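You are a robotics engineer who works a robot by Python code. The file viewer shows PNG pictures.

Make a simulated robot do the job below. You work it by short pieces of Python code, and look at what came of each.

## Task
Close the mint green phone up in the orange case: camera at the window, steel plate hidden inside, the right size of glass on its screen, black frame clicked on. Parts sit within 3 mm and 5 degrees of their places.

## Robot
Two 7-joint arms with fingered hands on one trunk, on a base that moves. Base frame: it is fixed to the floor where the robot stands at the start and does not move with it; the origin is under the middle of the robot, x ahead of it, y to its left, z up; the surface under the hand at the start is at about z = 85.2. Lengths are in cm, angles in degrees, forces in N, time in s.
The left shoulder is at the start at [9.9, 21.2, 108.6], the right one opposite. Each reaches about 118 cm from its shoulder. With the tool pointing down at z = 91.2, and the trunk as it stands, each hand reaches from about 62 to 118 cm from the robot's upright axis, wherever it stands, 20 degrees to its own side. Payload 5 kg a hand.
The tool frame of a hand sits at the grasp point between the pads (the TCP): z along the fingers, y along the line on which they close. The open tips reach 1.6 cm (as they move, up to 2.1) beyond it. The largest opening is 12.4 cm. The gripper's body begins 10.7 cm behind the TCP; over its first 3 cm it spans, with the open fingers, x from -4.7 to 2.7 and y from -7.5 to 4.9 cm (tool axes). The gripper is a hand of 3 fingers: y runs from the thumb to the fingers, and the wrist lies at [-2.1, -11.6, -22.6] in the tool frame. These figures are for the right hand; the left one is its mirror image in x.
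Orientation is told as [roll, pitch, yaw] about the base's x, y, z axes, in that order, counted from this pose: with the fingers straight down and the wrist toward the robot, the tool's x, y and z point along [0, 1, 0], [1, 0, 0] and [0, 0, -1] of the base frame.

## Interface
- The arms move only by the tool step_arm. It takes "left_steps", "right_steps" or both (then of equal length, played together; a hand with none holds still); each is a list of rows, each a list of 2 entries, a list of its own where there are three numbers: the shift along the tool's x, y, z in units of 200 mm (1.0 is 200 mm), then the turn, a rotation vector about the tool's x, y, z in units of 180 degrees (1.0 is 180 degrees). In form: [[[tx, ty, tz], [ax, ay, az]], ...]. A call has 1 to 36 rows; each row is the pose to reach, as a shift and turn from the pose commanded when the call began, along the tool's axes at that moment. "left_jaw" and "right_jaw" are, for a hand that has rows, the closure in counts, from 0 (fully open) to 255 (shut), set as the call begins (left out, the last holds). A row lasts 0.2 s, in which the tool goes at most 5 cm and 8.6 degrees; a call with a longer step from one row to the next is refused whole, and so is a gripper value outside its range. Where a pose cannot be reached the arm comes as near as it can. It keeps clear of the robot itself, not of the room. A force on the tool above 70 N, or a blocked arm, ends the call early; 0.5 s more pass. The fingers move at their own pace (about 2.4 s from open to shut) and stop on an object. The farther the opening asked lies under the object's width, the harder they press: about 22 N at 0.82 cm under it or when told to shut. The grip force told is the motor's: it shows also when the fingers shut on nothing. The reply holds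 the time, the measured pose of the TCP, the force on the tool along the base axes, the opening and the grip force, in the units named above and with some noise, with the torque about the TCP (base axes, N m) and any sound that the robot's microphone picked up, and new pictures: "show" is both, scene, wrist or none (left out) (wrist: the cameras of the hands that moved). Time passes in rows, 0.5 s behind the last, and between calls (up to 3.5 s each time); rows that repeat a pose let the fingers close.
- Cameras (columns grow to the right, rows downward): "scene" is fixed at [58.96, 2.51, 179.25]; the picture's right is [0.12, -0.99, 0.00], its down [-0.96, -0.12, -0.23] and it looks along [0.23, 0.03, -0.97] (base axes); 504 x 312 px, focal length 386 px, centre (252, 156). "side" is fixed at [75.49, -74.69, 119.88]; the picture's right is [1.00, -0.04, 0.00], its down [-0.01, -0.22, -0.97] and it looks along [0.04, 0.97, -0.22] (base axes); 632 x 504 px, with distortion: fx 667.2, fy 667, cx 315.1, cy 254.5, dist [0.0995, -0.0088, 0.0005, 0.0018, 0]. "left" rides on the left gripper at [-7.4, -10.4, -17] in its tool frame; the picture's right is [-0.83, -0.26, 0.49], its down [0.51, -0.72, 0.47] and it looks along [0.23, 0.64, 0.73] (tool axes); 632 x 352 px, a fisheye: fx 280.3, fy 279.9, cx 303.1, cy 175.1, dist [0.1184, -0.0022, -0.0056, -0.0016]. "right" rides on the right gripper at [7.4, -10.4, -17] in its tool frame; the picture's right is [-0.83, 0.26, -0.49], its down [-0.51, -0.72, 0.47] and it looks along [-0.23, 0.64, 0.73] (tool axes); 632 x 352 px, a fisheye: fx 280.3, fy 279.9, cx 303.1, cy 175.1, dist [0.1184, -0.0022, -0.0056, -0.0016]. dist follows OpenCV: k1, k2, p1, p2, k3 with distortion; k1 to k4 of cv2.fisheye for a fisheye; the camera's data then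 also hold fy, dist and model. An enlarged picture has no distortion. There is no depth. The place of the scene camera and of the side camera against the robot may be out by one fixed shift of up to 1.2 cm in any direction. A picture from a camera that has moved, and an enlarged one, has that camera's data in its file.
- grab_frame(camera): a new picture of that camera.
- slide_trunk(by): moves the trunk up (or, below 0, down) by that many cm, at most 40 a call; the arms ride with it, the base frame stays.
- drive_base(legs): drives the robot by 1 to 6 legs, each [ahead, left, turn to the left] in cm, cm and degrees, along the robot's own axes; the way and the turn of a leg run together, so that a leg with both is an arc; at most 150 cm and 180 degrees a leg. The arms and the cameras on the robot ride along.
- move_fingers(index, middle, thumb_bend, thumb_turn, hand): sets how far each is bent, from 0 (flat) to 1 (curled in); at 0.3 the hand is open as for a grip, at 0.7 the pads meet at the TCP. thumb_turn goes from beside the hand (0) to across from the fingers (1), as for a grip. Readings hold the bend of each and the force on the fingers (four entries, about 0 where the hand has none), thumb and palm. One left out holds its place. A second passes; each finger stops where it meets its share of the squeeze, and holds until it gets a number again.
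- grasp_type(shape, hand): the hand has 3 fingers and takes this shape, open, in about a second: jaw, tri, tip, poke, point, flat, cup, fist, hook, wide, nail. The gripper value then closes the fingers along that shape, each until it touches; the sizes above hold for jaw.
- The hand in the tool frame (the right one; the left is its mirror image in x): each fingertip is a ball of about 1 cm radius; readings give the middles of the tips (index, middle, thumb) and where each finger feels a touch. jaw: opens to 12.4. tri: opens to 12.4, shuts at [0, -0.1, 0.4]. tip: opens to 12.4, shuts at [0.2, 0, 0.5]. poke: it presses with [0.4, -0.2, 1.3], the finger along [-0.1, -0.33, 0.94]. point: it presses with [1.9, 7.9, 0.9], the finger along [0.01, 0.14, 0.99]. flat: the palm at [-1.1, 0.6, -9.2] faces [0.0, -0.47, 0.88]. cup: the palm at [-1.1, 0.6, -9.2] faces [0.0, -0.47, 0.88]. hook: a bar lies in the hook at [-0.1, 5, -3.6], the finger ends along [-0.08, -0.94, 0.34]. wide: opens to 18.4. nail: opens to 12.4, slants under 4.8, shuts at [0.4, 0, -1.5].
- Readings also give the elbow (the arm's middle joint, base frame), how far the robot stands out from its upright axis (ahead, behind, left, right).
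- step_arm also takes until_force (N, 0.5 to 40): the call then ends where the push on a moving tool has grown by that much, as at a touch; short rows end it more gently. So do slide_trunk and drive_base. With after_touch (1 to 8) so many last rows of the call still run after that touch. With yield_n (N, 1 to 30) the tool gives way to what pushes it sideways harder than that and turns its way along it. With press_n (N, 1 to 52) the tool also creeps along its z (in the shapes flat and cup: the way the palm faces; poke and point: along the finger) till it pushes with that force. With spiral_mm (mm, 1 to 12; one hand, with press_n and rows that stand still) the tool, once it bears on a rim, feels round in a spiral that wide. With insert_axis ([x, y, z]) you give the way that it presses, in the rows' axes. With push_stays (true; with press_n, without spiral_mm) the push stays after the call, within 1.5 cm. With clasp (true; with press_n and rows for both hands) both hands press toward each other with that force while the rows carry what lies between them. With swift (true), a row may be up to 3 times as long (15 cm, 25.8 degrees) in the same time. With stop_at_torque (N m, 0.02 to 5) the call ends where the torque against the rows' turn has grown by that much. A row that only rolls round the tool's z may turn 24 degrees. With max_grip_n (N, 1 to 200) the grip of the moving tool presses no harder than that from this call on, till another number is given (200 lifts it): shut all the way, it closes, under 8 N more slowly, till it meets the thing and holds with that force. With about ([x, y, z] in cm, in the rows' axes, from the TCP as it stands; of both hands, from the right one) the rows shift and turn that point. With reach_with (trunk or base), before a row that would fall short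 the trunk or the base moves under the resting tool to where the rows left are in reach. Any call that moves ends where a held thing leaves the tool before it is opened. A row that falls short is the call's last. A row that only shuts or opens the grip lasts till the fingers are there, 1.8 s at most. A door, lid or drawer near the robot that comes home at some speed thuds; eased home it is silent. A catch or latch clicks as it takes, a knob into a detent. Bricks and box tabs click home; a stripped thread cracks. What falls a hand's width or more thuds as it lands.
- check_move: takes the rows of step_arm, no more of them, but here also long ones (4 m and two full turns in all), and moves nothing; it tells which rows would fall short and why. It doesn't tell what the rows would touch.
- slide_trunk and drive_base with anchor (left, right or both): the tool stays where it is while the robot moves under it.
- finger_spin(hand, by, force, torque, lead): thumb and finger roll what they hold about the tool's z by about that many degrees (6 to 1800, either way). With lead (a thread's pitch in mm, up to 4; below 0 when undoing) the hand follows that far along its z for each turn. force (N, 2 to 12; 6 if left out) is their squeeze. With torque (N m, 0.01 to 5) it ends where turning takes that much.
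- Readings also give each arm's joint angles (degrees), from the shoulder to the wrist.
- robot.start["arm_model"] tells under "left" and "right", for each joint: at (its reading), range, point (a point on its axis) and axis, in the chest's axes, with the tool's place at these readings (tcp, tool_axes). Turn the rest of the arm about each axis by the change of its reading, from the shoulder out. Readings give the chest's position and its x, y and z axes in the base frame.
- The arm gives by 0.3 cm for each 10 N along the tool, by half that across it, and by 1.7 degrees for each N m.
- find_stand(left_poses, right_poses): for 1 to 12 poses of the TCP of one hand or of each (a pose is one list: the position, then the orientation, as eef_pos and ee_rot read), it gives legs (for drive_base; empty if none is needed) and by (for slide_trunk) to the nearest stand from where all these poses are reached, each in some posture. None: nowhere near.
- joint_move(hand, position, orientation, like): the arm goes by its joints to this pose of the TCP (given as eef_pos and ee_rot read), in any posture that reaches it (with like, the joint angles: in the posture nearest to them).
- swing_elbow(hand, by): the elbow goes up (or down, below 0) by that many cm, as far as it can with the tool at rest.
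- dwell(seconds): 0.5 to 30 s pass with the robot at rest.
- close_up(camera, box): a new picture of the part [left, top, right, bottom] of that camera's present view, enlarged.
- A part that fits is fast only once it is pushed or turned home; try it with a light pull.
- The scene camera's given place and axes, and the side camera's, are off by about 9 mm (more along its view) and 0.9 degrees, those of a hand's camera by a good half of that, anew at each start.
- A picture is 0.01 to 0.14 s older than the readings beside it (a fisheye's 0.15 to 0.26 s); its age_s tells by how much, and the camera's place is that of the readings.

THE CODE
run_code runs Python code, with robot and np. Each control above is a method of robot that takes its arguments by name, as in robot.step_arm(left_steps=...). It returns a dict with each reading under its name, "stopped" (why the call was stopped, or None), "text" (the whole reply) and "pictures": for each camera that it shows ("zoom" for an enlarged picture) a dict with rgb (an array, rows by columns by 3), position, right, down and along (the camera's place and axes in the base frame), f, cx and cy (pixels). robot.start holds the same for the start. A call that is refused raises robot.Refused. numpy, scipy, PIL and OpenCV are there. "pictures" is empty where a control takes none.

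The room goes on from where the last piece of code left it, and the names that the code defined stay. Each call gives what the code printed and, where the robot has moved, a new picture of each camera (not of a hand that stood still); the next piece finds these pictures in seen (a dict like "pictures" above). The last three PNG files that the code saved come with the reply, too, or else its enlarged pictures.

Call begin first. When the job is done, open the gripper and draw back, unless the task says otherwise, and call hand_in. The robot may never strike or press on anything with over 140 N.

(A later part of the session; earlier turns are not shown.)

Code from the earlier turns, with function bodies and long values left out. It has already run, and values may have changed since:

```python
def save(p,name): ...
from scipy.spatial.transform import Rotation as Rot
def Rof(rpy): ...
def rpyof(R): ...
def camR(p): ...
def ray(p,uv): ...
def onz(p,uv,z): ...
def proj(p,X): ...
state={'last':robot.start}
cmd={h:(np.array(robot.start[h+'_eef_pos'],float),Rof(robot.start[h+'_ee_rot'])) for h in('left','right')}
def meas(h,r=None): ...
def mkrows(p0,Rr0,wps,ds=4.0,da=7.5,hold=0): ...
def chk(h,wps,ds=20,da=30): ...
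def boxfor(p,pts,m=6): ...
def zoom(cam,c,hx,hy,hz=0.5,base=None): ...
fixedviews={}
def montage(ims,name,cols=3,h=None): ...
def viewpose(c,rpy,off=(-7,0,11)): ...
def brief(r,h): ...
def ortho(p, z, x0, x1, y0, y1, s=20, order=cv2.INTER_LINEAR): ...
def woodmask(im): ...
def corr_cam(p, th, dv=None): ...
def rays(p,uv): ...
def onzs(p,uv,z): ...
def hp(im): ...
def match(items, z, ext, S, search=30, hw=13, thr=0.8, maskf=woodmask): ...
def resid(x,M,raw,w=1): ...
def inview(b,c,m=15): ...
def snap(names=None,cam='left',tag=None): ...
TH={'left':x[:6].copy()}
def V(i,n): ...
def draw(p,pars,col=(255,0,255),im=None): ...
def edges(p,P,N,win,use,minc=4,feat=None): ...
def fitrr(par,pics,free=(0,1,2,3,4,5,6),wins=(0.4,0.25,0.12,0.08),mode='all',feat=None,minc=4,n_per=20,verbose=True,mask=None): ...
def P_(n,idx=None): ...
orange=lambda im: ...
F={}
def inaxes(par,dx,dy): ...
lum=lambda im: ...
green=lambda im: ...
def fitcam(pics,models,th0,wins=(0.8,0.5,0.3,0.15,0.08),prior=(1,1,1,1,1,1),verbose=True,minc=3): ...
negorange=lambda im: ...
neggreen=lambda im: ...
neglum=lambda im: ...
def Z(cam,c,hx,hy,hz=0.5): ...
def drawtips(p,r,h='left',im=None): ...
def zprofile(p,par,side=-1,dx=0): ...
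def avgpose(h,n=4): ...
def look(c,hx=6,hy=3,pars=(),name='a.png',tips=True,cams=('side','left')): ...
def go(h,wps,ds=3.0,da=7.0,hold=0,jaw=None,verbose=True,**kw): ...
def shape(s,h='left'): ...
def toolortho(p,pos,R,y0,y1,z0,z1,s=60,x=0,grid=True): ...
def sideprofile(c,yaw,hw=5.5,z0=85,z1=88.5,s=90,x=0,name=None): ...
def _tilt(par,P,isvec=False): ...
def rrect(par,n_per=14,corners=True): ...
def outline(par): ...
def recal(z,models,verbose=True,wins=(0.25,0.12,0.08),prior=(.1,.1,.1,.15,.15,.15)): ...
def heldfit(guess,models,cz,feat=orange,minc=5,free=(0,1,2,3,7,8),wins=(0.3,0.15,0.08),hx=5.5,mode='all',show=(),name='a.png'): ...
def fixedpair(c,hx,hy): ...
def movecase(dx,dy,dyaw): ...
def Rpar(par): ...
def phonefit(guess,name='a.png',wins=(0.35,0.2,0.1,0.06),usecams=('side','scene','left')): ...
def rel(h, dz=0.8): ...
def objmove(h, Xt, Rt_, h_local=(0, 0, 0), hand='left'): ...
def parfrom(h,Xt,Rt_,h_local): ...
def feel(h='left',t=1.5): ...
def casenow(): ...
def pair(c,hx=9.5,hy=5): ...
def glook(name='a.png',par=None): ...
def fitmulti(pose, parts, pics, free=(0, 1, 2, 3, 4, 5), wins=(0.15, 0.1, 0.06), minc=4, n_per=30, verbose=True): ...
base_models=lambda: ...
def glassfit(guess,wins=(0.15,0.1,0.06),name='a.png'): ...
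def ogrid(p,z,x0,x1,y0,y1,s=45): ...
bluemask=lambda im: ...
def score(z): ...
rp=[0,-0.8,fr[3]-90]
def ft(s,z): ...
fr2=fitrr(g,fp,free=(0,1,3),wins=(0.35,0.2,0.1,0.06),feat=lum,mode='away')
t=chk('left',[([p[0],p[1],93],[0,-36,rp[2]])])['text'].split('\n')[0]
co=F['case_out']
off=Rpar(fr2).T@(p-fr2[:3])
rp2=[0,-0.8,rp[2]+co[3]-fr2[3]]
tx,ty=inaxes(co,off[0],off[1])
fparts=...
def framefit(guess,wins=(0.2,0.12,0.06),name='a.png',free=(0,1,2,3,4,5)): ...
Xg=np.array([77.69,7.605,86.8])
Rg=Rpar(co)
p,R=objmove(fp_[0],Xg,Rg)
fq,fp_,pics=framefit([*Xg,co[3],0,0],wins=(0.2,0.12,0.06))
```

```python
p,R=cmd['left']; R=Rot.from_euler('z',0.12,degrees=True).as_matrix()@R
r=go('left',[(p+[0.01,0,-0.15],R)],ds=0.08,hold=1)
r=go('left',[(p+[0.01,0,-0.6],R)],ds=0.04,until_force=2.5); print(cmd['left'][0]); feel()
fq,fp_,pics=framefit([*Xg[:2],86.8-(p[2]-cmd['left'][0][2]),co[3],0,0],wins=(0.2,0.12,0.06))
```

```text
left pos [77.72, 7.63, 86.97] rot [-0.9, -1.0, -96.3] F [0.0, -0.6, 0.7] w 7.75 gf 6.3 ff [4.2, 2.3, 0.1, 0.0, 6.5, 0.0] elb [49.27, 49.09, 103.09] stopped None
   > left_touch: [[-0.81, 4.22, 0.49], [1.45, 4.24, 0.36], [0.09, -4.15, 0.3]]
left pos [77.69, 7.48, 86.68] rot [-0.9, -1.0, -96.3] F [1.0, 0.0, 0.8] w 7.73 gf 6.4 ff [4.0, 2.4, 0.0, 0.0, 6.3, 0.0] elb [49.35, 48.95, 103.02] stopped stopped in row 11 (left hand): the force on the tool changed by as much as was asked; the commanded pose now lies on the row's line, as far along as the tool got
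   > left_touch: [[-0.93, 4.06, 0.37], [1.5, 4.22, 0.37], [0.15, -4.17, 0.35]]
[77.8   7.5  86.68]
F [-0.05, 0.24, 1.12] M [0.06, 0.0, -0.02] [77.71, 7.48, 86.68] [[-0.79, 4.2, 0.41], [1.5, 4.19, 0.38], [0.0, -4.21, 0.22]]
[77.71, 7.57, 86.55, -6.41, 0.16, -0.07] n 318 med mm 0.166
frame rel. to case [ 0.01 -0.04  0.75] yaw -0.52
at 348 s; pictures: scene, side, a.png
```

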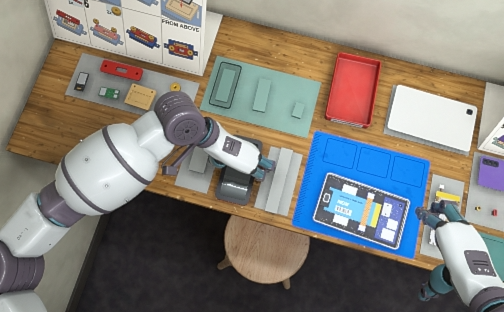

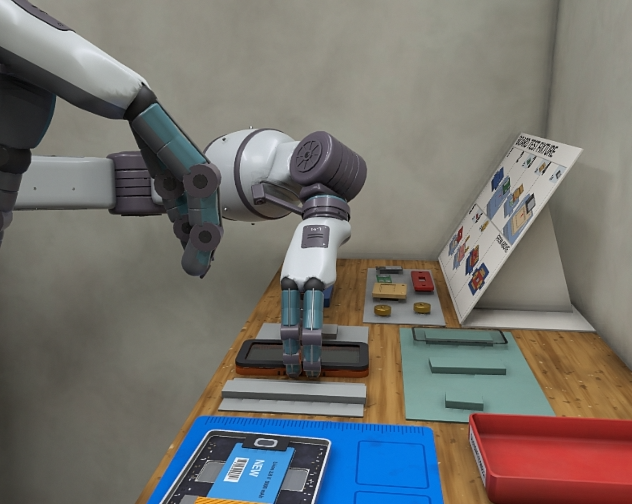

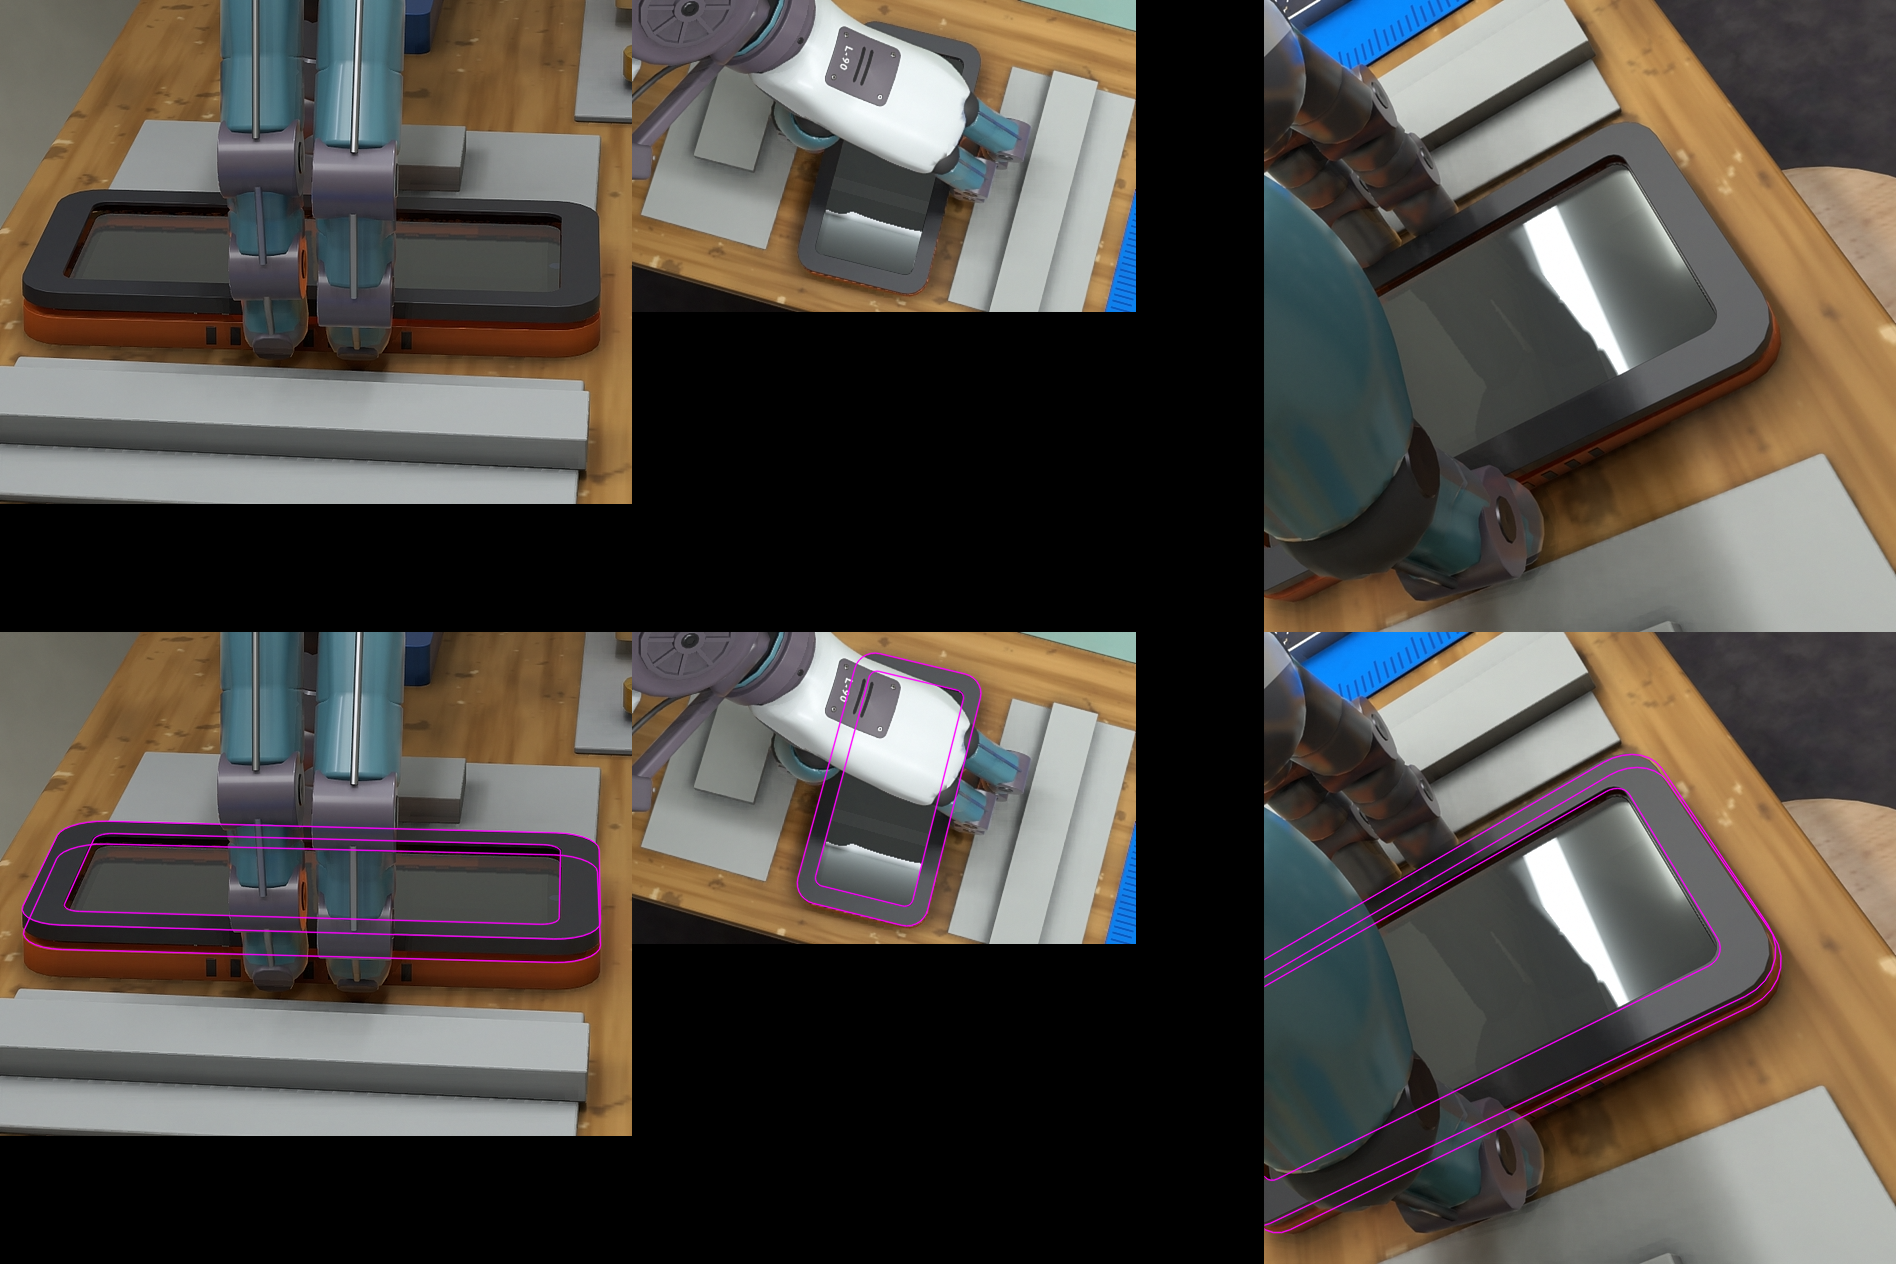

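```python
Xg=np.array([77.69,7.605,86.67])
p,R=objmove(fp_[0],Xg,Rg); p[2]=cmd['left'][0][2]+0.2; R=Rot.from_euler('z',0.5,degrees=True).as_matrix()@cmd['left'][1]; print(p,rpyof(R))
r=go('left',[(cmd['left'][0]+[0,0,0.2],cmd['left'][1]),(p,R)],ds=0.1,da=0.25,hold=3)
fq,fp_,pics=framefit([*Xg,co[3],0,0],wins=(0.2,0.12,0.06))
```

```text
[77.78  7.54 86.88] [ -0.89  -0.89 -96.02]
left pos [77.73, 7.53, 87.01] rot [-0.8, -1.0, -95.9] F [0.23, -0.01, -0.21] w 7.73 gf 5.4 ff [4.0, 2.4, 0.0, 0.1, 6.5, 0.1] elb [49.24, 49.21, 103.18] stopped None
   > left_touch: [[-0.83, 4.2, 0.28], [1.45, 4.18, 0.41], [0.03, -4.23, 0.28]]
[77.71, 7.65, 86.72, -5.91, -0.05, 0.61] n 291 med mm 0.144
frame rel. to case [0.   0.05 0.92] yaw -0.02
at 350 s; pictures: scene, side, a.png
```

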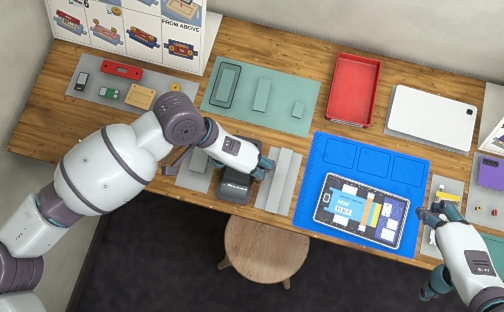

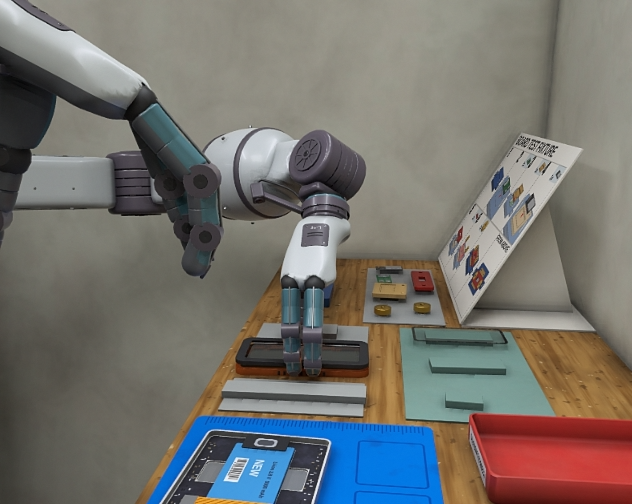

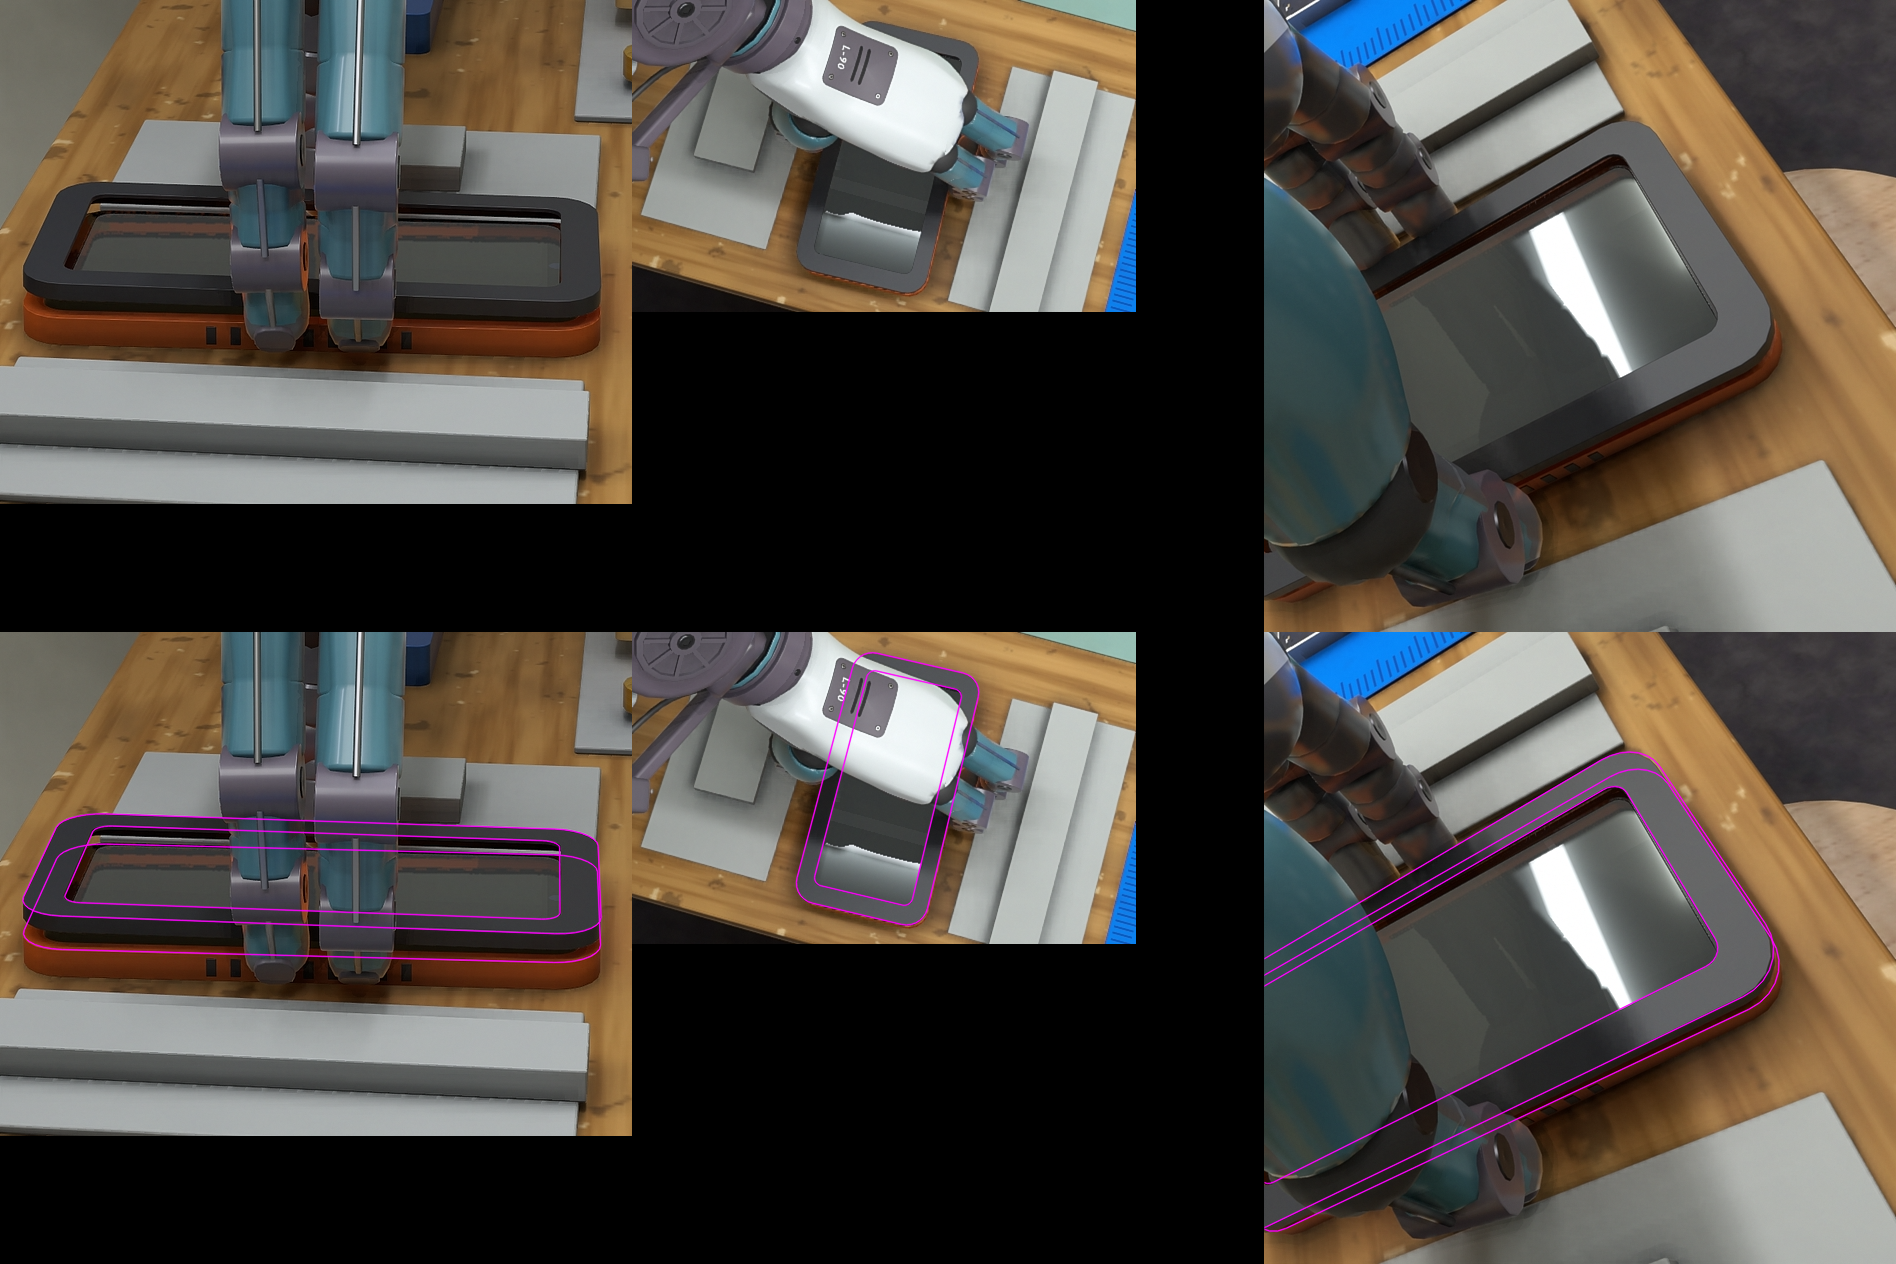

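```python
p,R=cmd['left']
r=go('left',[(p+[-0.01,-0.02,-0.28],R)],ds=0.07,hold=3)
fq,fp_,pics=framefit([*Xg[:2],86.48,co[3],0,0],wins=(0.2,0.12,0.06))
```

```text
left pos [77.79, 7.48, 86.76] rot [-0.9, -1.0, -95.9] F [-0.29, 0.25, 0.16] w 7.73 gf 6.0 ff [3.7, 2.3, 0.0, 0.1, 6.7, 0.0] elb [49.02, 48.92, 102.89] stopped None
   > left_touch: [[-0.8, 4.1, 0.4], [1.49, 4.05, 0.44], [-0.01, -4.35, 0.25]]
[77.72, 7.58, 86.43, -5.95, -0.02, 0.75] n 298 med mm 0.166
frame rel. to case [ 0.01 -0.02  0.63] yaw -0.06
at 351 s; pictures: scene, side, a.png
```

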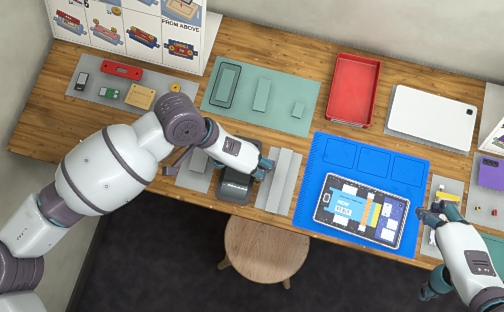

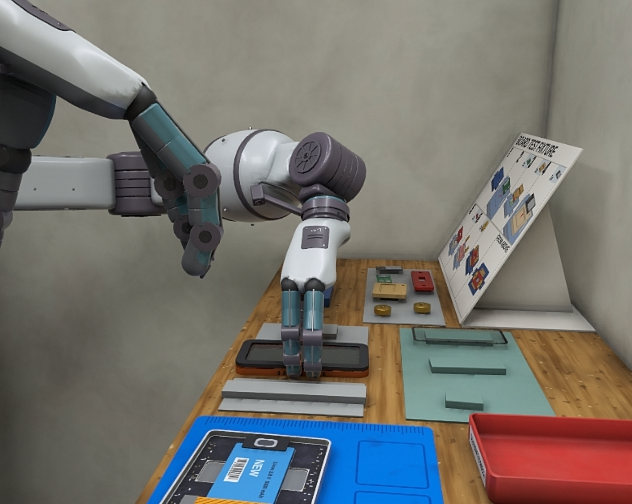

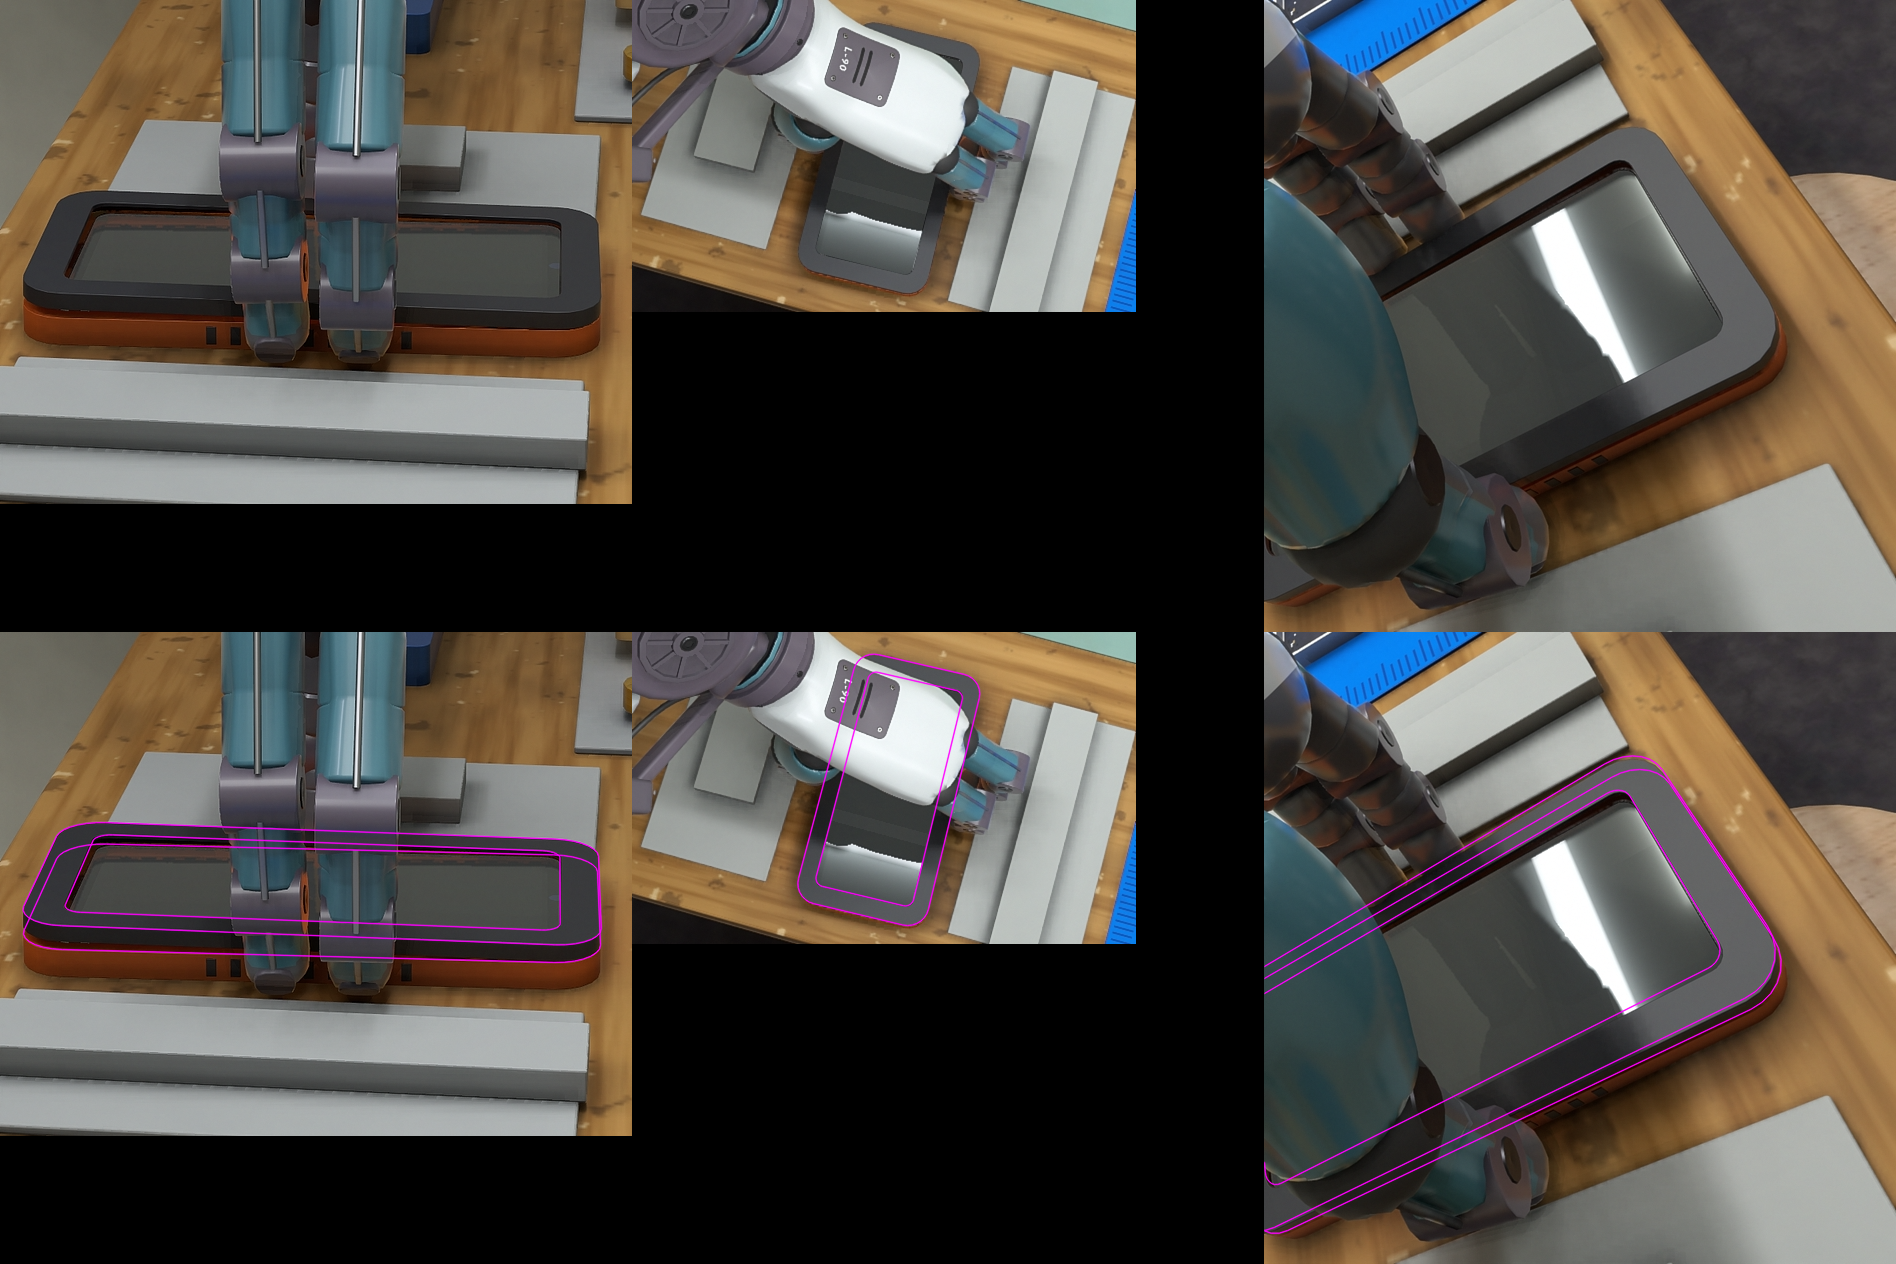

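```python
p,R=cmd['left']; R=Rpar([0,0,0,co[3],0,0,0,0,-0.5])@Rpar(co).T@R
r=go('left',[(p+[-0.06,0.02,-0.1],R)],ds=0.05,hold=3)
fq,fp_,pics=framefit([*Xg[:2],86.37,co[3],0,0.2],wins=(0.2,0.12,0.06))
```

```text
left pos [77.68, 7.55, 86.43] rot [-0.3, -0.8, -96.0] F [-0.34, -0.81, 1.16] w 7.73 gf 6.3 ff [4.2, 2.5, 0.1, 0.0, 7.6, 0.1] elb [48.96, 49.08, 102.87] stopped None
   > left_touch: [[-0.78, 4.17, 0.45], [1.53, 4.2, 0.39], [-0.1, -4.46, 0.59]]
[77.72, 7.64, 86.4, -5.99, 0.19, 0.18] n 297 med mm 0.156
frame rel. to case [0.01 0.03 0.6 ] yaw -0.1
at 353 s; pictures: scene, side, a.png
```

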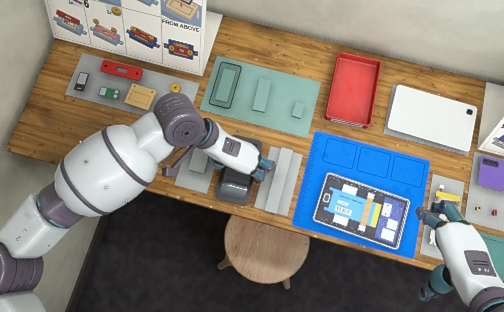

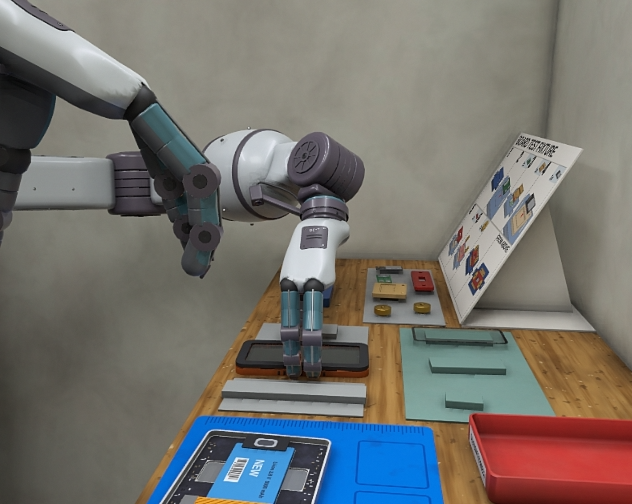

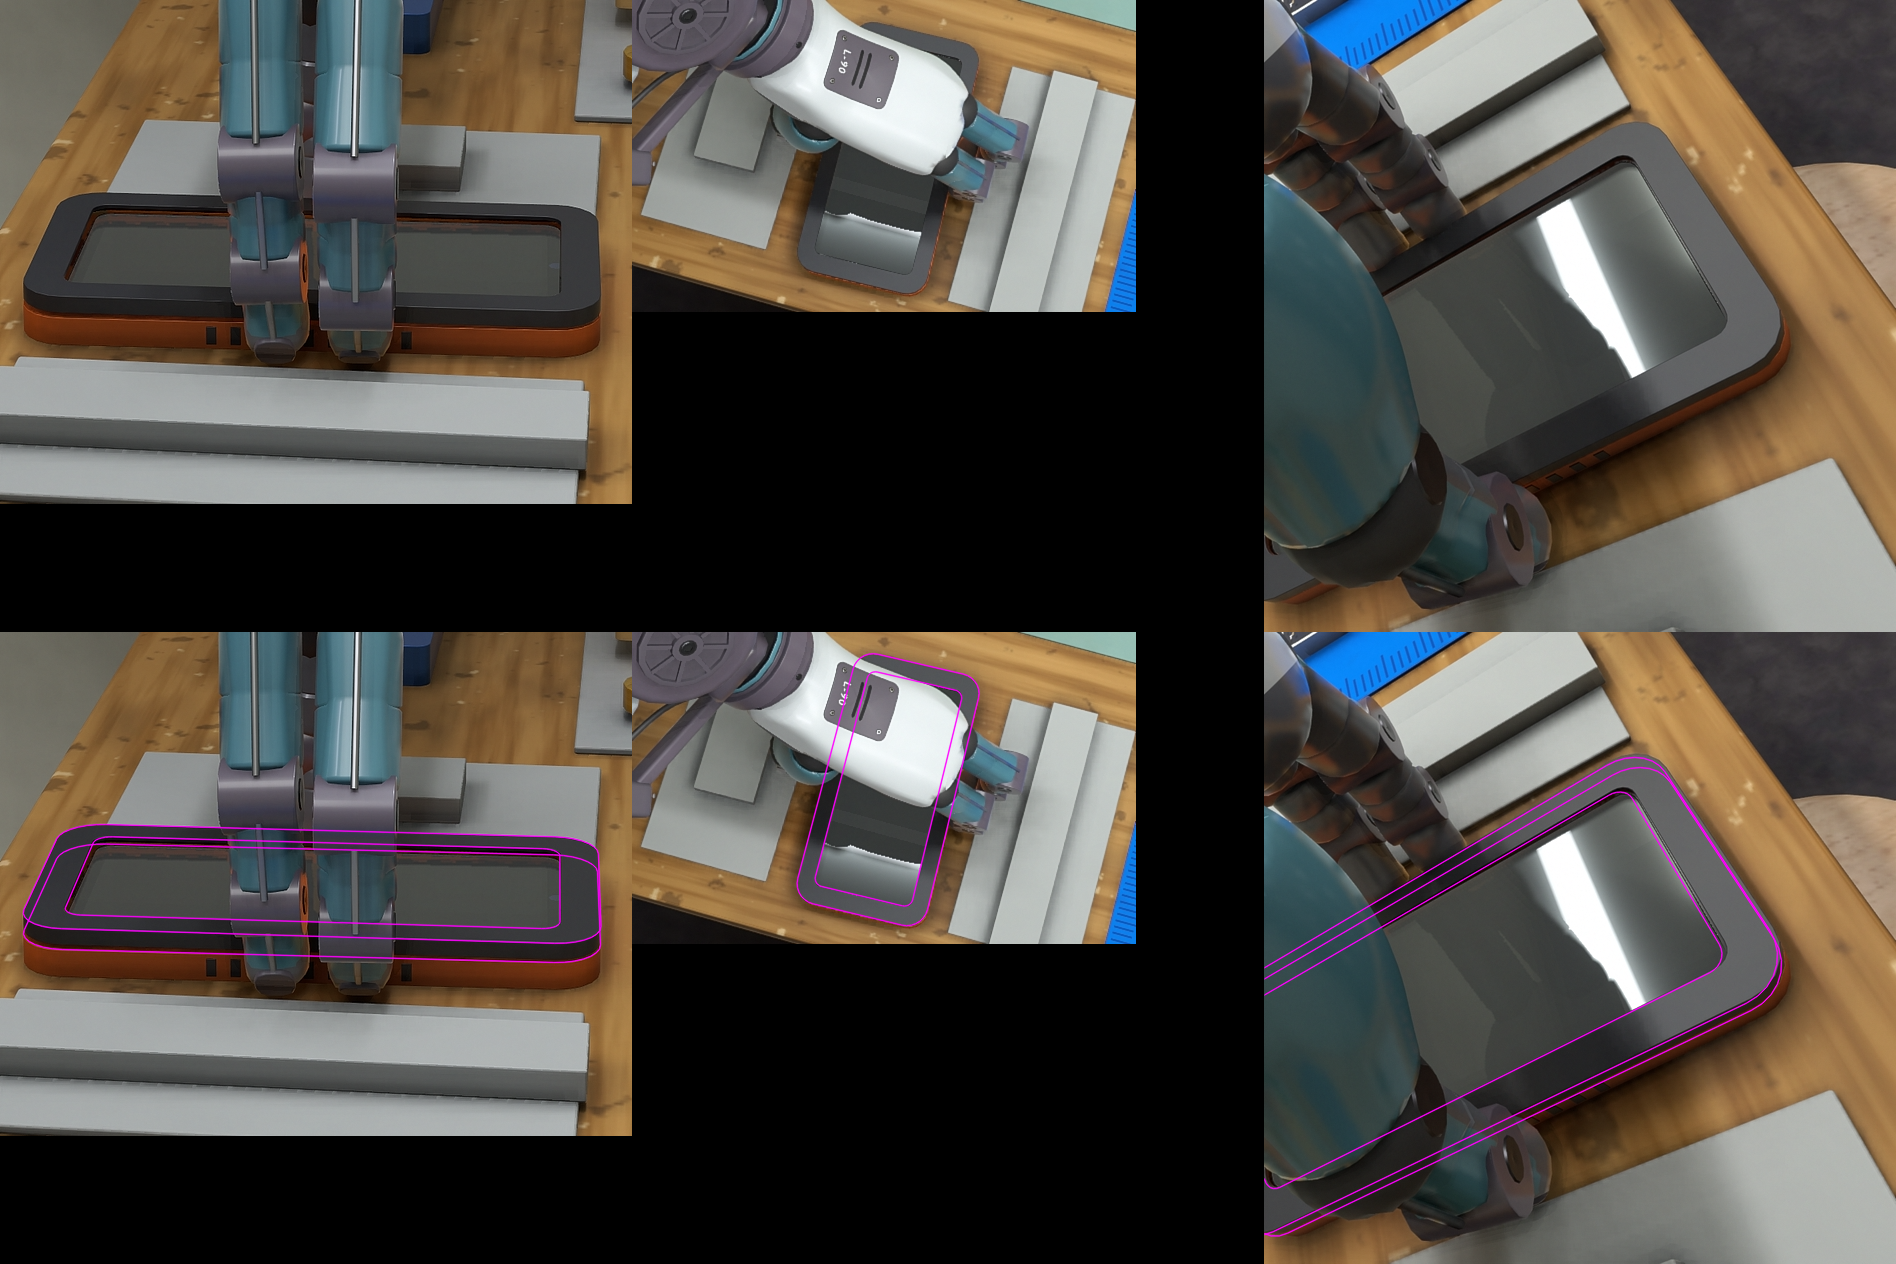

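```python
p,R=cmd['left']
r=go('left',[(p,R)],hold=5,jaw=68); print([l for l in r['text'].split('\n') if 'sound' in l or 'heard' in l])
r=go('left',[(p+[0,0,2.2],R)],ds=0.3)
r=go('left',[(p+[0,0,6],R),([82,18,98],[0,0,-95])],ds=2,hold=2)
fq,fp_,pics=framefit([*Xg[:2],86.33,co[3],0,0],wins=(0.2,0.12,0.06))
z=Z('side',(77.3,3.5,85.7),9,0.5,0.9); save(np.clip(z['rgb'].astype(float)**0.7*6,0,255),'b.png')
zs=pics[0]
for dx in(-6.5,-4,4,6.5): zprofile(zs,np.array([*co[:2],86.4,*co[3:]]),dx=dx)
```

```text
left pos [77.64, 7.43, 86.72] rot [-0.3, -0.9, -96.1] F [-0.08, -2.31, 2.19] w 9.04 gf 0.1 ff [6.7, 0.0, 0.0, 0.0, 9.2, 0.0] elb [49.22, 49.1, 102.97] stopped None
   > left_touch: [[-1.36, 5.84, 1.51], -, [-0.56, -6.21, 1.27]]
[]
left pos [77.79, 7.48, 88.77] rot [-0.3, -0.9, -96.0] F [-0.2, -0.3, -0.6] w 9.1 gf 0.1 ff [0.1, 0.0, 0.0, 0.0, 0.0, 0.0] elb [49.29, 48.81, 103.77] stopped None
left pos [82.06, 17.98, 97.94] rot [0.0, -0.3, -94.9] F [0.1, 0.23, -0.22] w 9.09 gf 0.0 ff [0.0, 0.0, 0.0, 0.0, 0.0, 0.0] elb [48.13, 50.48, 108.52] stopped None
[77.7, 7.56, 86.31, -6.0, 0.13, -0.08] n 384 med mm 0.144
frame rel. to case [-0.   -0.05  0.52] yaw -0.11
86.60:55,55,58 86.55:54,55,58 86.50:55,55,58 86.45:55,55,59 86.40:54,55,58 86.35:55,57,59 86.30:64,64,65 86.25:30,29,28 86.20:32,30,30 86.15:31,28,28 86.10:31,29,28 86.05:30,28,28 86.00:31,28,27 85.95:31,28,27 85.90:30,27,26 85.85:32,24,22 85.80:67,37,24 85.75:109,53,27 85.70:105,46,17 85.65:108,48,18 85.60:107,49,18 85.55:105,48,18 85.50:103,47,17 85.45:100,45,16 85.40:98,44,16 85.35:94,42,15 85.30:91,41,15 85.25:87,39,13 85.20:84,37,13 85.15:82,36,12 85.10:80,35,11 85.05:79,35,10 85.00:78,35,12 84.95:68,37,15 84.90:75,54,31
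86.60:54,54,57 86.55:53,55,58 86.50:54,55,58 86.45:54,54,57 86.40:53,54,57 86.35:51,52,55 86.30:63,64,66 86.25:30,30,31 86.20:33,32,32 86.15:33,32,31 86.10:33,31,31 86.05:33,30,30 86.00:32,31,30 85.95:31,30,29 85.90:31,29,29 85.85:33,25,23 85.80:95,56,39 85.75:120,59,30 85.70:108,48,18 85.65:106,48,18 85.60:106,48,19 85.55:107,48,19 85.50:104,47,18 85.45:103,47,18 85.40:99,44,17 85.35:96,44,16 85.30:93,42,16 85.25:88,39,14 85.20:84,37,13 85.15:81,36,12 85.10:79,35,11 85.05:79,36,12 85.00:74,34,12 84.95:61,32,12 84.90:68,47,26
86.60:56,56,59 86.55:56,57,59 86.50:55,55,58 86.45:55,55,58 86.40:55,56,58 86.35:49,49,52 86.30:57,57,58 86.25:33,30,30 86.20:36,34,33 86.15:36,34,33 86.10:36,33,31 86.05:35,32,30 86.00:35,33,31 85.95:34,31,29 85.90:35,32,30 85.85:37,25,19 85.80:118,73,54 85.75:121,55,23 85.70:119,52,19 85.65:118,53,20 85.60:116,52,19 85.55:116,52,19 85.50:114,50,18 85.45:111,49,18 85.40:108,47,17 85.35:107,47,17 85.30:102,45,16 85.25:96,42,14 85.20:92,42,14 85.15:89,40,14 85.10:87,39,13 85.05:85,39,13 85.00:77,35,12 84.95:96,64,37 84.90:101,71,39
86.60:57,58,62 86.55:57,58,62 86.50:57,57,61 86.45:57,58,61 86.40:58,58,61 86.35:56,56,59 86.30:61,61,62 86.25:31,30,30 86.20:36,34,33 86.15:34,33,31 86.10:34,33,31 86.05:34,32,30 86.00:33,31,30 85.95:34,31,30 85.90:33,30,29 85.85:41,33,29 85.80:57,23,13 85.75:120,57,25 85.70:119,52,18 85.65:118,52,18 85.60:118,52,18 85.55:116,51,18 85.50:112,49,18 85.45:111,48,18 85.40:109,47,18 85.35:106,46,17 85.30:101,43,16 85.25:97,42,14 85.20:93,39,13 85.15:89,39,13 85.10:87,38,12 85.05:85,37,12 85.00:77,36,11 84.95:89,59,32 84.90:95,68,37
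at 360 s; pictures: scene, left, side, a.png, b.png
```

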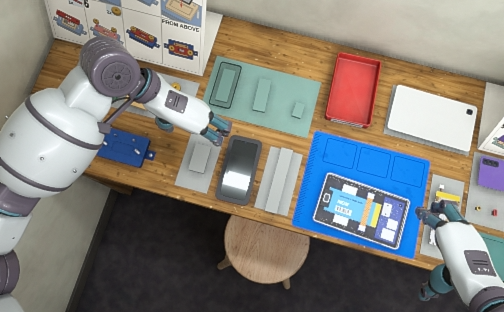

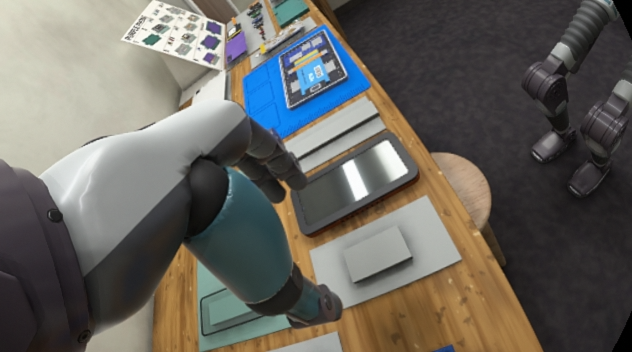

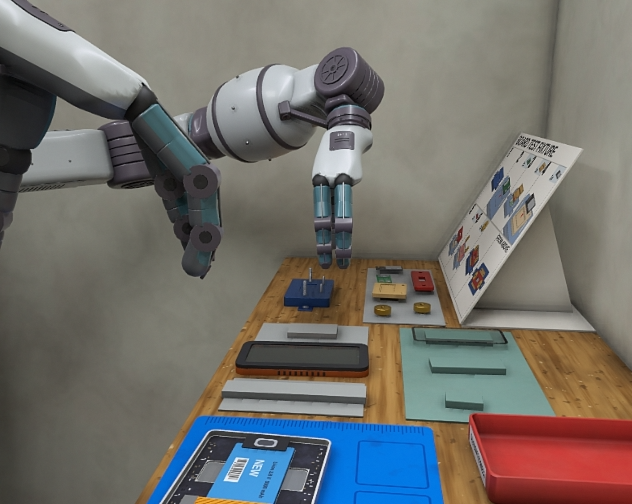

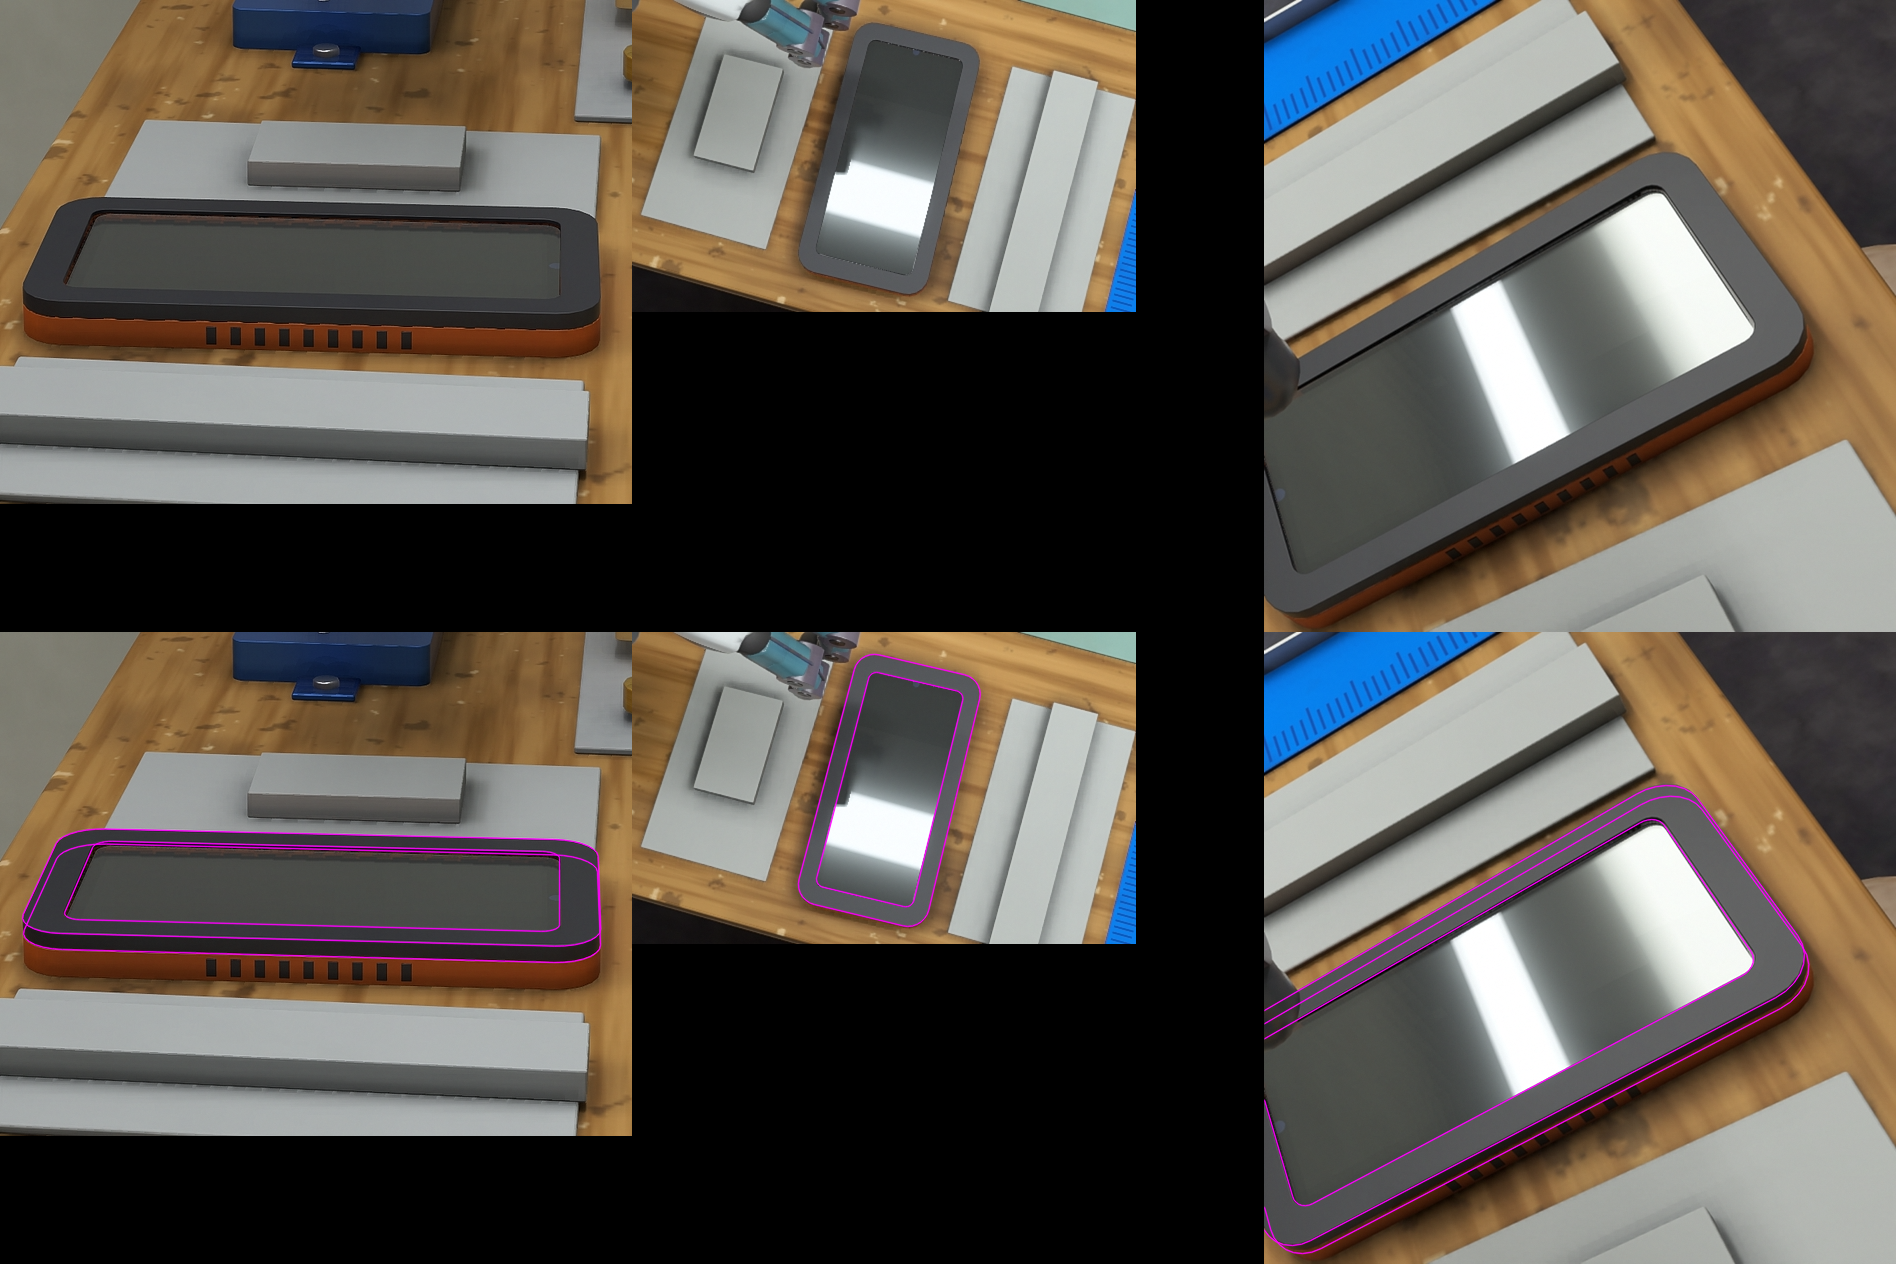

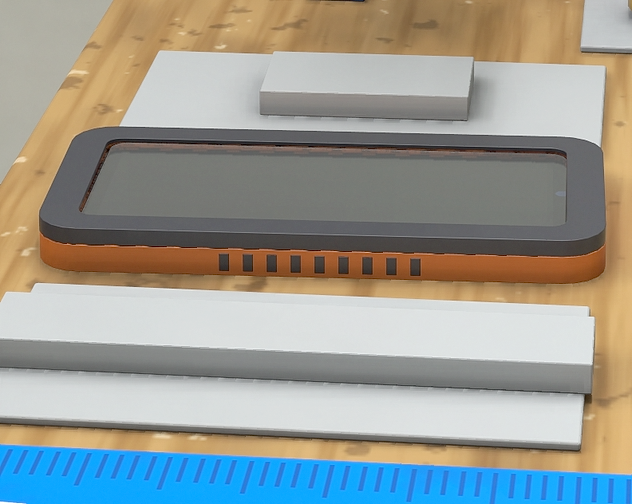

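```python
def sounds(r):
    known=('time_s','left_','right_','left joints','right joints','trunk','robot x','stands out','chest')
    for l in r['text'].split('\n'):
        if l and not l.startswith(known): print('   >>',l)
r=go('left',[([78,10,100],[0,0,-6])],ds=2,da=6,hold=1)
r=shape('poke'); r=robot.dwell(seconds=1); state['last']=r; print(r['left_fingertips'],r['left_bend'])
fd=np.array([0.1,-0.33,0.94]); fd/=np.linalg.norm(fd)
def pokeR(yaw,frac=1.0):
    R=Rof([0,0,yaw]); d=R@fd; ax=np.cross(d,[0,0,-1.]); a=np.arcsin(np.linalg.norm(ax))
    return Rot.from_rotvec(ax/np.linalg.norm(ax)*a*frac).as_matrix()@R
Rk=pokeR(co[3]); print(rpyof(Rk))
tipc=np.array(r['left_fingertips'][0])
fc=np.array([77.70,7.57,86.31,-5.97,16.78,8.37,1.33])
def railpt(dx,dy,h): return np.array([*inaxes(fc,dx,dy),fc[2]+h])
X=railpt(0,-3.7,0.9+4)
r=go('left',[(X-Rk@tipc,Rk)],ds=2,da=5,hold=2)
z=Z('side',X+[-3,0,1.5],8,1,5); save(drawtips(z,r),'a.png')
```

```text
left pos [78.01, 10.02, 99.96] rot [-0.2, -0.2, -5.9] F [-0.2, -0.5, 0.4] w 9.09 gf 0.1 ff [0.1, 0.0, 0.0, 0.0, 0.0, 0.1] elb [45.86, 51.75, 115.69] stopped None
[[-0.43, 0.11, 0.38], [1.3, -0.41, -5.6], [-0.9, -0.5, -5.02]] [0.71, 0.93, 1.0, 1.0]
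[ -6.07 -19.24  -4.86]
left pos [76.95, 4.39, 91.56] rot [-6.3, -19.1, -4.8] F [0.38, -0.28, 0.06] w 0.0 gf 0.0 ff [0.0, 0.0, 0.0, 0.0, 0.0, 0.0] elb [46.18, 52.75, 108.5] stopped None
at 368 s; pictures: scene, left, side, a.png
```

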